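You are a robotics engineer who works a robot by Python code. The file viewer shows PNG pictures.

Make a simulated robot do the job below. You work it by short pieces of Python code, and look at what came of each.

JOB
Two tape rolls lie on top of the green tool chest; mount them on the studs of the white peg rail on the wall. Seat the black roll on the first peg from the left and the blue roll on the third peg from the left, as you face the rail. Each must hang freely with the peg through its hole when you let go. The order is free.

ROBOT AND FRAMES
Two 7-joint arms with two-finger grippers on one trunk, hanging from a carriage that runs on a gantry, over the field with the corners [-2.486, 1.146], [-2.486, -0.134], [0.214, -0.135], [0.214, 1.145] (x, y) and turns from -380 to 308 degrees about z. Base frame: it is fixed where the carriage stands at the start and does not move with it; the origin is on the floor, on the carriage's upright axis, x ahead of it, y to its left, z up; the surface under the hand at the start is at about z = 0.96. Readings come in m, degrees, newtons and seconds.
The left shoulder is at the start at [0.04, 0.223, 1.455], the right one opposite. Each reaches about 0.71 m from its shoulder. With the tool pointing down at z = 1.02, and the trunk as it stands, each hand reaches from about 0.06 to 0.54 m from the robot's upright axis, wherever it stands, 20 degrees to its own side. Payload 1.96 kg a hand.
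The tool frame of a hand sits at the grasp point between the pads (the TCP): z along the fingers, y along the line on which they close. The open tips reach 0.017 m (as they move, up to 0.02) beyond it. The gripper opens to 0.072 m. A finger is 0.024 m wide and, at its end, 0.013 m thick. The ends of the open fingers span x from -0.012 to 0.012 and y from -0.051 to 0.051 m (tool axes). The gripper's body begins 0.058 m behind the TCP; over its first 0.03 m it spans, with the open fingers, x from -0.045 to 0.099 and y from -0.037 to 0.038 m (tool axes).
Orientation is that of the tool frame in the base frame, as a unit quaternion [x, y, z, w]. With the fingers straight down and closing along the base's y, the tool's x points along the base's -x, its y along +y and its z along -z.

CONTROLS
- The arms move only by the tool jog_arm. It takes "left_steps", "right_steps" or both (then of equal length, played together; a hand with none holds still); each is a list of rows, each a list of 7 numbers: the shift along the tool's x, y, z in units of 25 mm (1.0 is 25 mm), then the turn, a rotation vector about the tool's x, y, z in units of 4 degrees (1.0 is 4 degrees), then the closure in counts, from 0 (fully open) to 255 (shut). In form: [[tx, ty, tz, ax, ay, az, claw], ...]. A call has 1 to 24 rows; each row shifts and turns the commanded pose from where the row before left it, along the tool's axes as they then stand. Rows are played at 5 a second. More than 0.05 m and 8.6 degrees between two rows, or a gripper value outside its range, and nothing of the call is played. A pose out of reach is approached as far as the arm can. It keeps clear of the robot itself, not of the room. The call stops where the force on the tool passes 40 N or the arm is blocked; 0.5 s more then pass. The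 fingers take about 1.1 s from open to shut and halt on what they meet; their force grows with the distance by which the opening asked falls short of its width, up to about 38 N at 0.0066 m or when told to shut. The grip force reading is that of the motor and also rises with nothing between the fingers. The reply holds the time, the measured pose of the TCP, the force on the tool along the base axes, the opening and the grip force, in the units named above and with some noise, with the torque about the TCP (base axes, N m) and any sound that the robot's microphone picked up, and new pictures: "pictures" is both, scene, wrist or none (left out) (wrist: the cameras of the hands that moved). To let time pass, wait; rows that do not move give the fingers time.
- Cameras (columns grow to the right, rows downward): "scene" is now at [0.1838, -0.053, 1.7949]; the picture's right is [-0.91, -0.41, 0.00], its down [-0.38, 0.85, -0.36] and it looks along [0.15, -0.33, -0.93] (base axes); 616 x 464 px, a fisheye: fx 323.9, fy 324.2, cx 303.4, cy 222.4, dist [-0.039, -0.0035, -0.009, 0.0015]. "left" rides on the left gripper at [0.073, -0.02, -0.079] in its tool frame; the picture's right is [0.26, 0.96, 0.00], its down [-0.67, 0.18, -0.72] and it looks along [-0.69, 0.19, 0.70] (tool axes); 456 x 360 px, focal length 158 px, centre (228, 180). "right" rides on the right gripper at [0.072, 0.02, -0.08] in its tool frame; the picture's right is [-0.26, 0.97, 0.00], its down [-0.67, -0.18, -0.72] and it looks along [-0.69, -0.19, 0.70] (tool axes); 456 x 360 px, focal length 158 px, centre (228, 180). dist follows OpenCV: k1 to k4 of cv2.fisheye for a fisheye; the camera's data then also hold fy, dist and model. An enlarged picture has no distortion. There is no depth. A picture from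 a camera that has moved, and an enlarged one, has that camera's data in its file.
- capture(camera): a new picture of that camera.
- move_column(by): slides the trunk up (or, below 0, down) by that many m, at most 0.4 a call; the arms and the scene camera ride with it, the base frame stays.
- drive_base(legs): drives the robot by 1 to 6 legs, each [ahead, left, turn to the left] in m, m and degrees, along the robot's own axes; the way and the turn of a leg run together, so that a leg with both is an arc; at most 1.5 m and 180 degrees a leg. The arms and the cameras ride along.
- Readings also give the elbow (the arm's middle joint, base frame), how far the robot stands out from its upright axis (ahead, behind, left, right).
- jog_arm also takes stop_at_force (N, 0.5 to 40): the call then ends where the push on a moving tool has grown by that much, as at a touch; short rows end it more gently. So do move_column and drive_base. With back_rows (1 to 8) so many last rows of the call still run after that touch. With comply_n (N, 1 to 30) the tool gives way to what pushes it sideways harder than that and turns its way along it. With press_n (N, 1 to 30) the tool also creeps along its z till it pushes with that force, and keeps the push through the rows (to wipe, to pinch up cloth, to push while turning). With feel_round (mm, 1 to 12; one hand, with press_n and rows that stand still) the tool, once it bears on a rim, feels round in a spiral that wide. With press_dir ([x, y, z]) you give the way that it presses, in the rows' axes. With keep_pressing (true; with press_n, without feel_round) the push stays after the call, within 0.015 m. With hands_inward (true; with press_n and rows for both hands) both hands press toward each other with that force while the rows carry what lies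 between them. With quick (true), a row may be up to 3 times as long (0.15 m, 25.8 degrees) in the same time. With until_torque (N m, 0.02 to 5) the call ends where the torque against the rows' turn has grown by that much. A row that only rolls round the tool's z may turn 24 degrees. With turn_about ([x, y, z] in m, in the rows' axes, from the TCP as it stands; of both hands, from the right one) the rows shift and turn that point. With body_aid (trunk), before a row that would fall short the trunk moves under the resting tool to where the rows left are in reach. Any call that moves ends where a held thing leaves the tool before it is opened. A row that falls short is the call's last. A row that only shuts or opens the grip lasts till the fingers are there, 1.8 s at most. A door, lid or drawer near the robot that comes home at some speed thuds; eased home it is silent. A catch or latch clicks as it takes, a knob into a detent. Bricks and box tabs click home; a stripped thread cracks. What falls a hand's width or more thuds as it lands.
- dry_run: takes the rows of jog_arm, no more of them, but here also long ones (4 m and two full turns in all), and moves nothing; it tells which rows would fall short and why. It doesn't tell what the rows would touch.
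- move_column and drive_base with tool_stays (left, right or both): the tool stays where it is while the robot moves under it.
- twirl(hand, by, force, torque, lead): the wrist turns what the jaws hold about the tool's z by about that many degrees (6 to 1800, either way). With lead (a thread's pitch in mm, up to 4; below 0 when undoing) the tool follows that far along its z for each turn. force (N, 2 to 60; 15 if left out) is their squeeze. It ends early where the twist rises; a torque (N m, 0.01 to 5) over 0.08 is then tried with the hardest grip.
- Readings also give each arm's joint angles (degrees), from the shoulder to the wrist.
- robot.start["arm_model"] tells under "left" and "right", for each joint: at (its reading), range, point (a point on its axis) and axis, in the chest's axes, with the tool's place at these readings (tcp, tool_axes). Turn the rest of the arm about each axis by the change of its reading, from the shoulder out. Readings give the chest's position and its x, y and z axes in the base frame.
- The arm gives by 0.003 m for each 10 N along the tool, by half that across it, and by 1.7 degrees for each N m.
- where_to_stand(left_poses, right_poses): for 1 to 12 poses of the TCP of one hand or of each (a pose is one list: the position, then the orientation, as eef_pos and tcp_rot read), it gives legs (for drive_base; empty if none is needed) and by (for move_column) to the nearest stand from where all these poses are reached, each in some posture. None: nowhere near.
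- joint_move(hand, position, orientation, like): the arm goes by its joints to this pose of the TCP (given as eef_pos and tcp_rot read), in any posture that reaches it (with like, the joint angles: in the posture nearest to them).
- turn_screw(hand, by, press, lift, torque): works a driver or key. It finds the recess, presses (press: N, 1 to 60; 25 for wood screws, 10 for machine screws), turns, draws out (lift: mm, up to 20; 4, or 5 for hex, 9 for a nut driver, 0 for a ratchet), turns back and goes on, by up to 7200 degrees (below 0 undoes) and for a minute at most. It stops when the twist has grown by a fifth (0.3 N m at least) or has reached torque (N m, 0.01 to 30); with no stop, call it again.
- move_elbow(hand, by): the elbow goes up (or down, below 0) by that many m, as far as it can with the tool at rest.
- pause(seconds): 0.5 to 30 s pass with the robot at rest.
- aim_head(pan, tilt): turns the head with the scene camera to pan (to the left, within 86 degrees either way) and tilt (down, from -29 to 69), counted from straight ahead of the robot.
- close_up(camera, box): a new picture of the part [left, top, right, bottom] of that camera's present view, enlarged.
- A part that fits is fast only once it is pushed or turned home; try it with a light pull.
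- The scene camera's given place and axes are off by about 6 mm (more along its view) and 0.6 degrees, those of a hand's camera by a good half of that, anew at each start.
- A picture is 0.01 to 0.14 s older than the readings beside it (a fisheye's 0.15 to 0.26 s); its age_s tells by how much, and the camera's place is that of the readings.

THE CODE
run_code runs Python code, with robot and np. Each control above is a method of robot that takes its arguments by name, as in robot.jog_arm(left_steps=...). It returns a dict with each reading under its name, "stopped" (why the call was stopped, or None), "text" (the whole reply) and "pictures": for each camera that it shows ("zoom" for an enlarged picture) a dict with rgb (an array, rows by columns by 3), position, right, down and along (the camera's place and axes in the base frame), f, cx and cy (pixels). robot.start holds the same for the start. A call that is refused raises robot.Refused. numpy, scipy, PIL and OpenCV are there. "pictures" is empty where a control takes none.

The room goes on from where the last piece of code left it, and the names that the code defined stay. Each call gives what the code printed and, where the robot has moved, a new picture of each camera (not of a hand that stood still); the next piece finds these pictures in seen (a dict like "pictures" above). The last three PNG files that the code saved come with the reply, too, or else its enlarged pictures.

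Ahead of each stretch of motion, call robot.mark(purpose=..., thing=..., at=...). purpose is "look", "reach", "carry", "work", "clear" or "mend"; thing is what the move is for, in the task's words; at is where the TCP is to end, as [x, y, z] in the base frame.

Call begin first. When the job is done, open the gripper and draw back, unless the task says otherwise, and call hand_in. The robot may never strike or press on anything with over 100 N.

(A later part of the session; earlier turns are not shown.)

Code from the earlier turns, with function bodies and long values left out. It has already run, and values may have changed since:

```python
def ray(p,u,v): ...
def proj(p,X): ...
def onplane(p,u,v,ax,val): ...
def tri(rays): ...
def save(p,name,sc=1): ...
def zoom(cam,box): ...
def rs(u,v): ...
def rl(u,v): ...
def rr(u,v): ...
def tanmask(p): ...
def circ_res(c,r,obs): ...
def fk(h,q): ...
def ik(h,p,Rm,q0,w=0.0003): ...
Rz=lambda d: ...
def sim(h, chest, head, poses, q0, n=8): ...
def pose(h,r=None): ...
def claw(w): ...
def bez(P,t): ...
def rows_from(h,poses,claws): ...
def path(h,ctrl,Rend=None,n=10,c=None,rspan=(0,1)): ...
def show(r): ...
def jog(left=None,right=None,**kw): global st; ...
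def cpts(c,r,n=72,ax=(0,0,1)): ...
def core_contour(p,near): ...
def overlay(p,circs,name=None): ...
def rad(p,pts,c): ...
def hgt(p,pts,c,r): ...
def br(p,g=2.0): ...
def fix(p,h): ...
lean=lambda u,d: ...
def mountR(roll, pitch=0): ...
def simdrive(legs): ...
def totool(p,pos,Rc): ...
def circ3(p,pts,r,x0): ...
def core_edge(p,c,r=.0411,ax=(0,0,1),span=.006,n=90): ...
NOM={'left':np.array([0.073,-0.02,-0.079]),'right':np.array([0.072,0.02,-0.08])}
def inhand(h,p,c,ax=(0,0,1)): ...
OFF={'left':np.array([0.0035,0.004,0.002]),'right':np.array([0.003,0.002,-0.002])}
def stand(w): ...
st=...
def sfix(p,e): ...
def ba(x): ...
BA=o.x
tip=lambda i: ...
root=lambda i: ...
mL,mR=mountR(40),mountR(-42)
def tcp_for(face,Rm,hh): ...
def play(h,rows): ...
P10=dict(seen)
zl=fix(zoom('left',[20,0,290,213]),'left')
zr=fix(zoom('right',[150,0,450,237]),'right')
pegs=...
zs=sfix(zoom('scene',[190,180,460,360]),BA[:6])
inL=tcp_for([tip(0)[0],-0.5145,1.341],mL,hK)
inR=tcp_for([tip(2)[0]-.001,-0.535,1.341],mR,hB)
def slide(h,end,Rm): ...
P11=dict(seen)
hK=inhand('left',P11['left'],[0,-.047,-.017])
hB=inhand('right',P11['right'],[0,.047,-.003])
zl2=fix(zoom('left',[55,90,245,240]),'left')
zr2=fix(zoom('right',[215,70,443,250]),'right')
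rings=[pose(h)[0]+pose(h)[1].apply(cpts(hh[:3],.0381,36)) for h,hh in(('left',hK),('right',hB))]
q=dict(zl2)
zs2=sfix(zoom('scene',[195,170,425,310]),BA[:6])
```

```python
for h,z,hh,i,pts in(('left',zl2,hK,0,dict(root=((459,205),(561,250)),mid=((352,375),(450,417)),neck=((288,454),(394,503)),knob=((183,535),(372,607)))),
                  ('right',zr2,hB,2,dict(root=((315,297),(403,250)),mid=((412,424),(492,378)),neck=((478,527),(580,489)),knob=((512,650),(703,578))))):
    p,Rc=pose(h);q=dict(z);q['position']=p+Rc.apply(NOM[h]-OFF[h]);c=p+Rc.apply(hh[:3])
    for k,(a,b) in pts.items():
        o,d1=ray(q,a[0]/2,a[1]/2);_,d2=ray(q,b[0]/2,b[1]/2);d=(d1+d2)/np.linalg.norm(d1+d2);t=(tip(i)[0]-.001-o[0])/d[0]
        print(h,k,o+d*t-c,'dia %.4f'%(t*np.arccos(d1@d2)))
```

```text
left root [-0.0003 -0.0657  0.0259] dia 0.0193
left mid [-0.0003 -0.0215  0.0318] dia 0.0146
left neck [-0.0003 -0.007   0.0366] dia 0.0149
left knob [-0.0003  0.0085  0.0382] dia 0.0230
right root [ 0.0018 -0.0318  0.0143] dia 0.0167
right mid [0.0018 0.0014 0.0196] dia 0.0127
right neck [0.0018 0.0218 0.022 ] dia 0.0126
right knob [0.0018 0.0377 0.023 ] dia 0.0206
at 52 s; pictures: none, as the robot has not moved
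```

```python
def seat(h,Rm,dy,n):
    p=pose(h)[0];Rc=pose(h)[1]
    pts=[p+[0,-dy/2,0],p+[0,-dy,-.0005]]+[p+[0,-dy,-.0005-.0008*k] for k in range(1,n+1)]
    return rows_from(h,[(x,Rc) for x in pts],[255]*len(pts)),pts[-1]
rows,e=seat('left',mL,.006,6)
robot.mark(purpose='carry',thing='black roll onto the first peg',at=list(map(float,e)))
jog(left=rows,stop_at_force=2)
rows,e=seat('right',mR,.009,8)
robot.mark(purpose='carry',thing='blue roll onto the third peg',at=list(map(float,e)))
jog(right=rows,stop_at_force=2)
```

```text
stopped stopped in row 8 (left hand): the force on the tool changed by as much as was asked; the commanded pose now lies on the row's line, as far along as the tool got t 54.2 chest [-0.0647, 0.039, 1.205] [-0.0635, 0.0412, -98.2]
left [-0.0921, -0.5373, 1.2928] [-0.299, -0.641, 0.642, -0.297] F [0.7, 0.1, 0.1] T [0.08, 0.01, 0.02] w 0.018 38.3 q [142.9, -11.2, 40.8, 82.1, 54.5, 29.6, 51.8] el [0.0588, -0.1882, 1.3923]
right [-0.3297, -0.5377, 1.296] [0.647, 0.287, -0.285, 0.646] F [-1.0, 0.0, -1.4] T [0.01, 0.02, 0.0] w 0.0162 37.7 q [131.7, 36.2, 52.1, 91.9, 12.4, 32.4, -8.7] el [-0.4503, -0.1239, 1.3416]
stopped None t 56.5 chest [-0.0647, 0.0391, 1.205] [-0.0635, 0.0412, -98.2]
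left [-0.0939, -0.5374, 1.2925] [-0.301, -0.64, 0.641, -0.298] F [0.0, -0.1, -2.1] T [0.03, -0.07, -0.02] w 0.018 37.4 q [143.0, -11.4, 40.9, 82.0, 54.6, 29.4, 51.6] el [0.0565, -0.1887, 1.3926]
right [-0.3277, -0.5475, 1.2918] [0.647, 0.287, -0.285, 0.646] F [-0.4, 0.1, -1.0] T [0.04, 0.03, 0.02] w 0.0162 37.9 q [130.0, 34.6, 51.7, 89.4, 10.8, 32.0, -9.0] el [-0.4469, -0.1324, 1.3359]
at 56 s; pictures: scene, right, left
```

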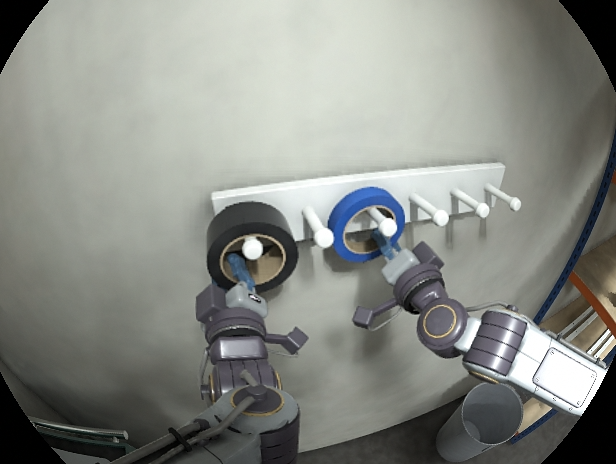

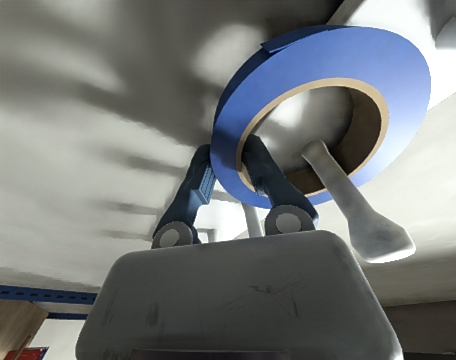

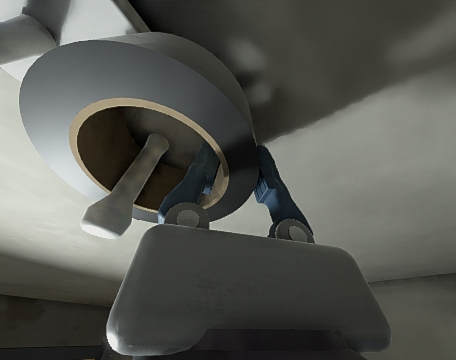

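```python
p,Rc=pose('right')
robot.mark(purpose='carry',thing='blue roll onto the third peg',at=list(map(float,p+[0,0,-.003])))
jog(right=rows_from('right',[(p+[0,0,-.0008*k],Rc) for k in range(1,7)],[255]*6),stop_at_force=2)
```

```text
stopped stopped in row 4 (right hand): the force on the tool changed by as much as was asked; the commanded pose now lies on the row's line, as far along as the tool got t 57.8 chest [-0.0648, 0.039, 1.2049] [-0.0635, 0.0412, -98.2]
left [-0.0941, -0.5375, 1.2925] [-0.301, -0.64, 0.641, -0.298] F [0.2, -0.8, -1.6] T [-0.03, -0.09, 0.01] w 0.018 37.9 q [143.0, -11.4, 40.9, 82.0, 54.6, 29.4, 51.6] el [0.0565, -0.1887, 1.3926]
right [-0.3277, -0.5468, 1.2899] [0.648, 0.286, -0.285, 0.646] F [-0.6, -0.9, -0.7] T [0.01, -0.05, 0.04] w 0.0162 37.6 q [129.9, 34.7, 51.6, 89.5, 10.8, 32.1, -8.8] el [-0.4466, -0.1302, 1.339]
at 58 s; pictures: scene
```

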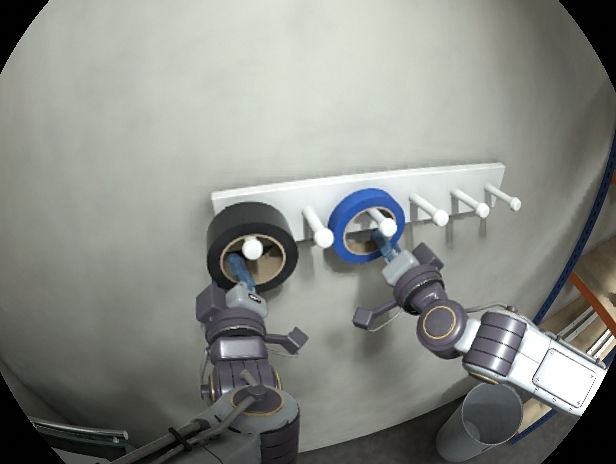

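```python
pl,Rl=pose('left');pr,Rr_=pose('right')
robot.mark(purpose='clear',thing='black roll and blue roll',at=list(map(float,pl+[0,.115,-.015])))
c=claw(0.044)
jog([[0,0,0,0,0,0,c]],[[0,0,0,0,0,0,c]],pictures='both');P12=st['pictures']
ok=not st['stopped'] and all(np.linalg.norm(st[h+'_ft_force'])<3 for h in('left','right'))
ys=[.004,.012,.023,.036,.05,.065,.08,.094,.105,.112,.115];zs_=[0,0,0,0,0,0,-.002,-.006,-.01,-.013,-.015];cl=[c]*5+[0]*6
rowsL=rows_from('left',[(pose('left')[0]+[0,y,z],pose('left')[1]) for y,z in zip(ys,zs_)],cl)
rowsR=rows_from('right',[(pose('right')[0]+[0,y,z],pose('right')[1]) for y,z in zip(ys,zs_)],cl)
t=robot.dry_run(left_steps=rowsL,right_steps=rowsR)['text'];print(t)
if ok and 'every row' in t: jog(rowsL,rowsR);print([l for l in st['text'].split('\n') if 'sound' in l or 'hear' in l])
```

```text
stopped None t 58.7 chest [-0.0647, 0.0389, 1.205] [-0.0635, 0.0412, -98.2]
left [-0.0941, -0.5375, 1.2925] [-0.301, -0.64, 0.641, -0.298] F [-0.1, 0.6, -1.3] T [0.03, 0.02, 0.01] w 0.0436 0.0 q [143.0, -11.4, 40.9, 82.0, 54.6, 29.4, 51.6] el [0.0565, -0.1887, 1.3926]
right [-0.3276, -0.5468, 1.2899] [0.647, 0.287, -0.284, 0.646] F [-0.6, 0.2, 0.1] T [0.02, -0.01, -0.03] w 0.0436 0.1 q [129.9, 34.7, 51.6, 89.6, 10.7, 32.1, -8.9] el [-0.4466, -0.1302, 1.339]
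every row is in reach
stopped None t 61.4 chest [-0.0635, 0.0403, 1.2048] [-0.0635, 0.0412, -98.2]
left [-0.092, -0.4233, 1.2781] [-0.301, -0.64, 0.641, -0.297] F [0.0, -0.5, 0.1] T [0.03, 0.0, 0.03] w 0.0717 0.2 q [153.6, -12.9, 56.0, 108.1, 79.2, 28.2, 77.1] el [0.054, -0.1421, 1.4221]
right [-0.3272, -0.4333, 1.2755] [0.648, 0.286, -0.285, 0.646] F [0.2, 0.5, -0.1] T [0.0, 0.02, 0.01] w 0.0716 0.1 q [143.5, 52.3, 49.0, 122.5, 19.8, 45.3, -6.4] el [-0.4999, -0.0564, 1.3347]
[]
at 61 s; pictures: scene, right, left
```

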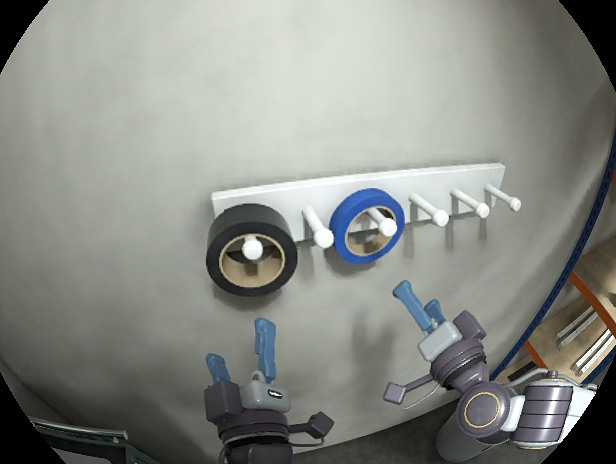

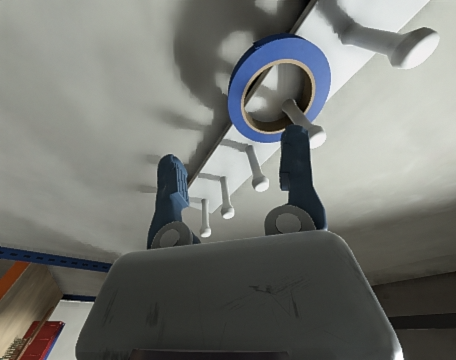

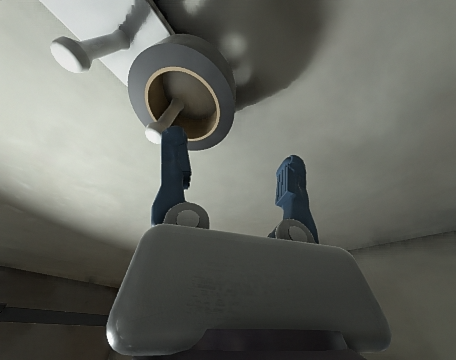

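```python
r=robot.pause(seconds=1.5);show(r)
z=zoom('scene',[190,150,530,310])
```

```text
stopped None t 62.9 chest [-0.0635, 0.0403, 1.2048] [-0.0635, 0.0412, -98.2]
left [-0.0921, -0.4231, 1.2783] [-0.301, -0.64, 0.641, -0.297] F [-0.3, -0.3, -0.4] T [0.0, 0.03, -0.01] w 0.0717 0.1 q [153.7, -12.9, 56.0, 108.1, 79.2, 28.1, 77.1] el [0.054, -0.1421, 1.4221]
right [-0.3272, -0.4334, 1.2756] [0.648, 0.286, -0.285, 0.646] F [0.2, -0.8, -1.1] T [0.0, -0.02, -0.01] w 0.0716 0.1 q [143.5, 52.3, 49.0, 122.5, 19.8, 45.3, -6.4] el [-0.4999, -0.0564, 1.3347]
at 63 s; pictures: scene, 101_zoom.png
```

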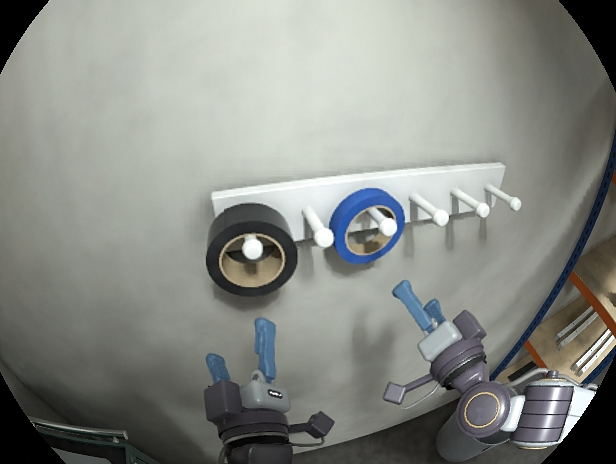

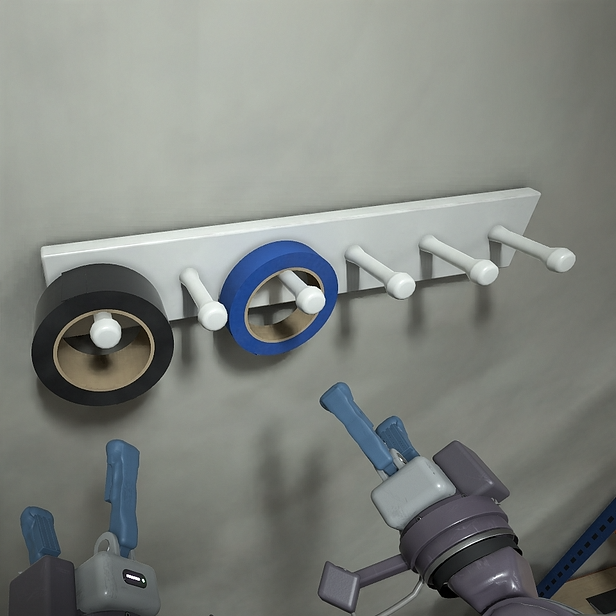

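Request:
hand_in()

```text
Handed in.
```

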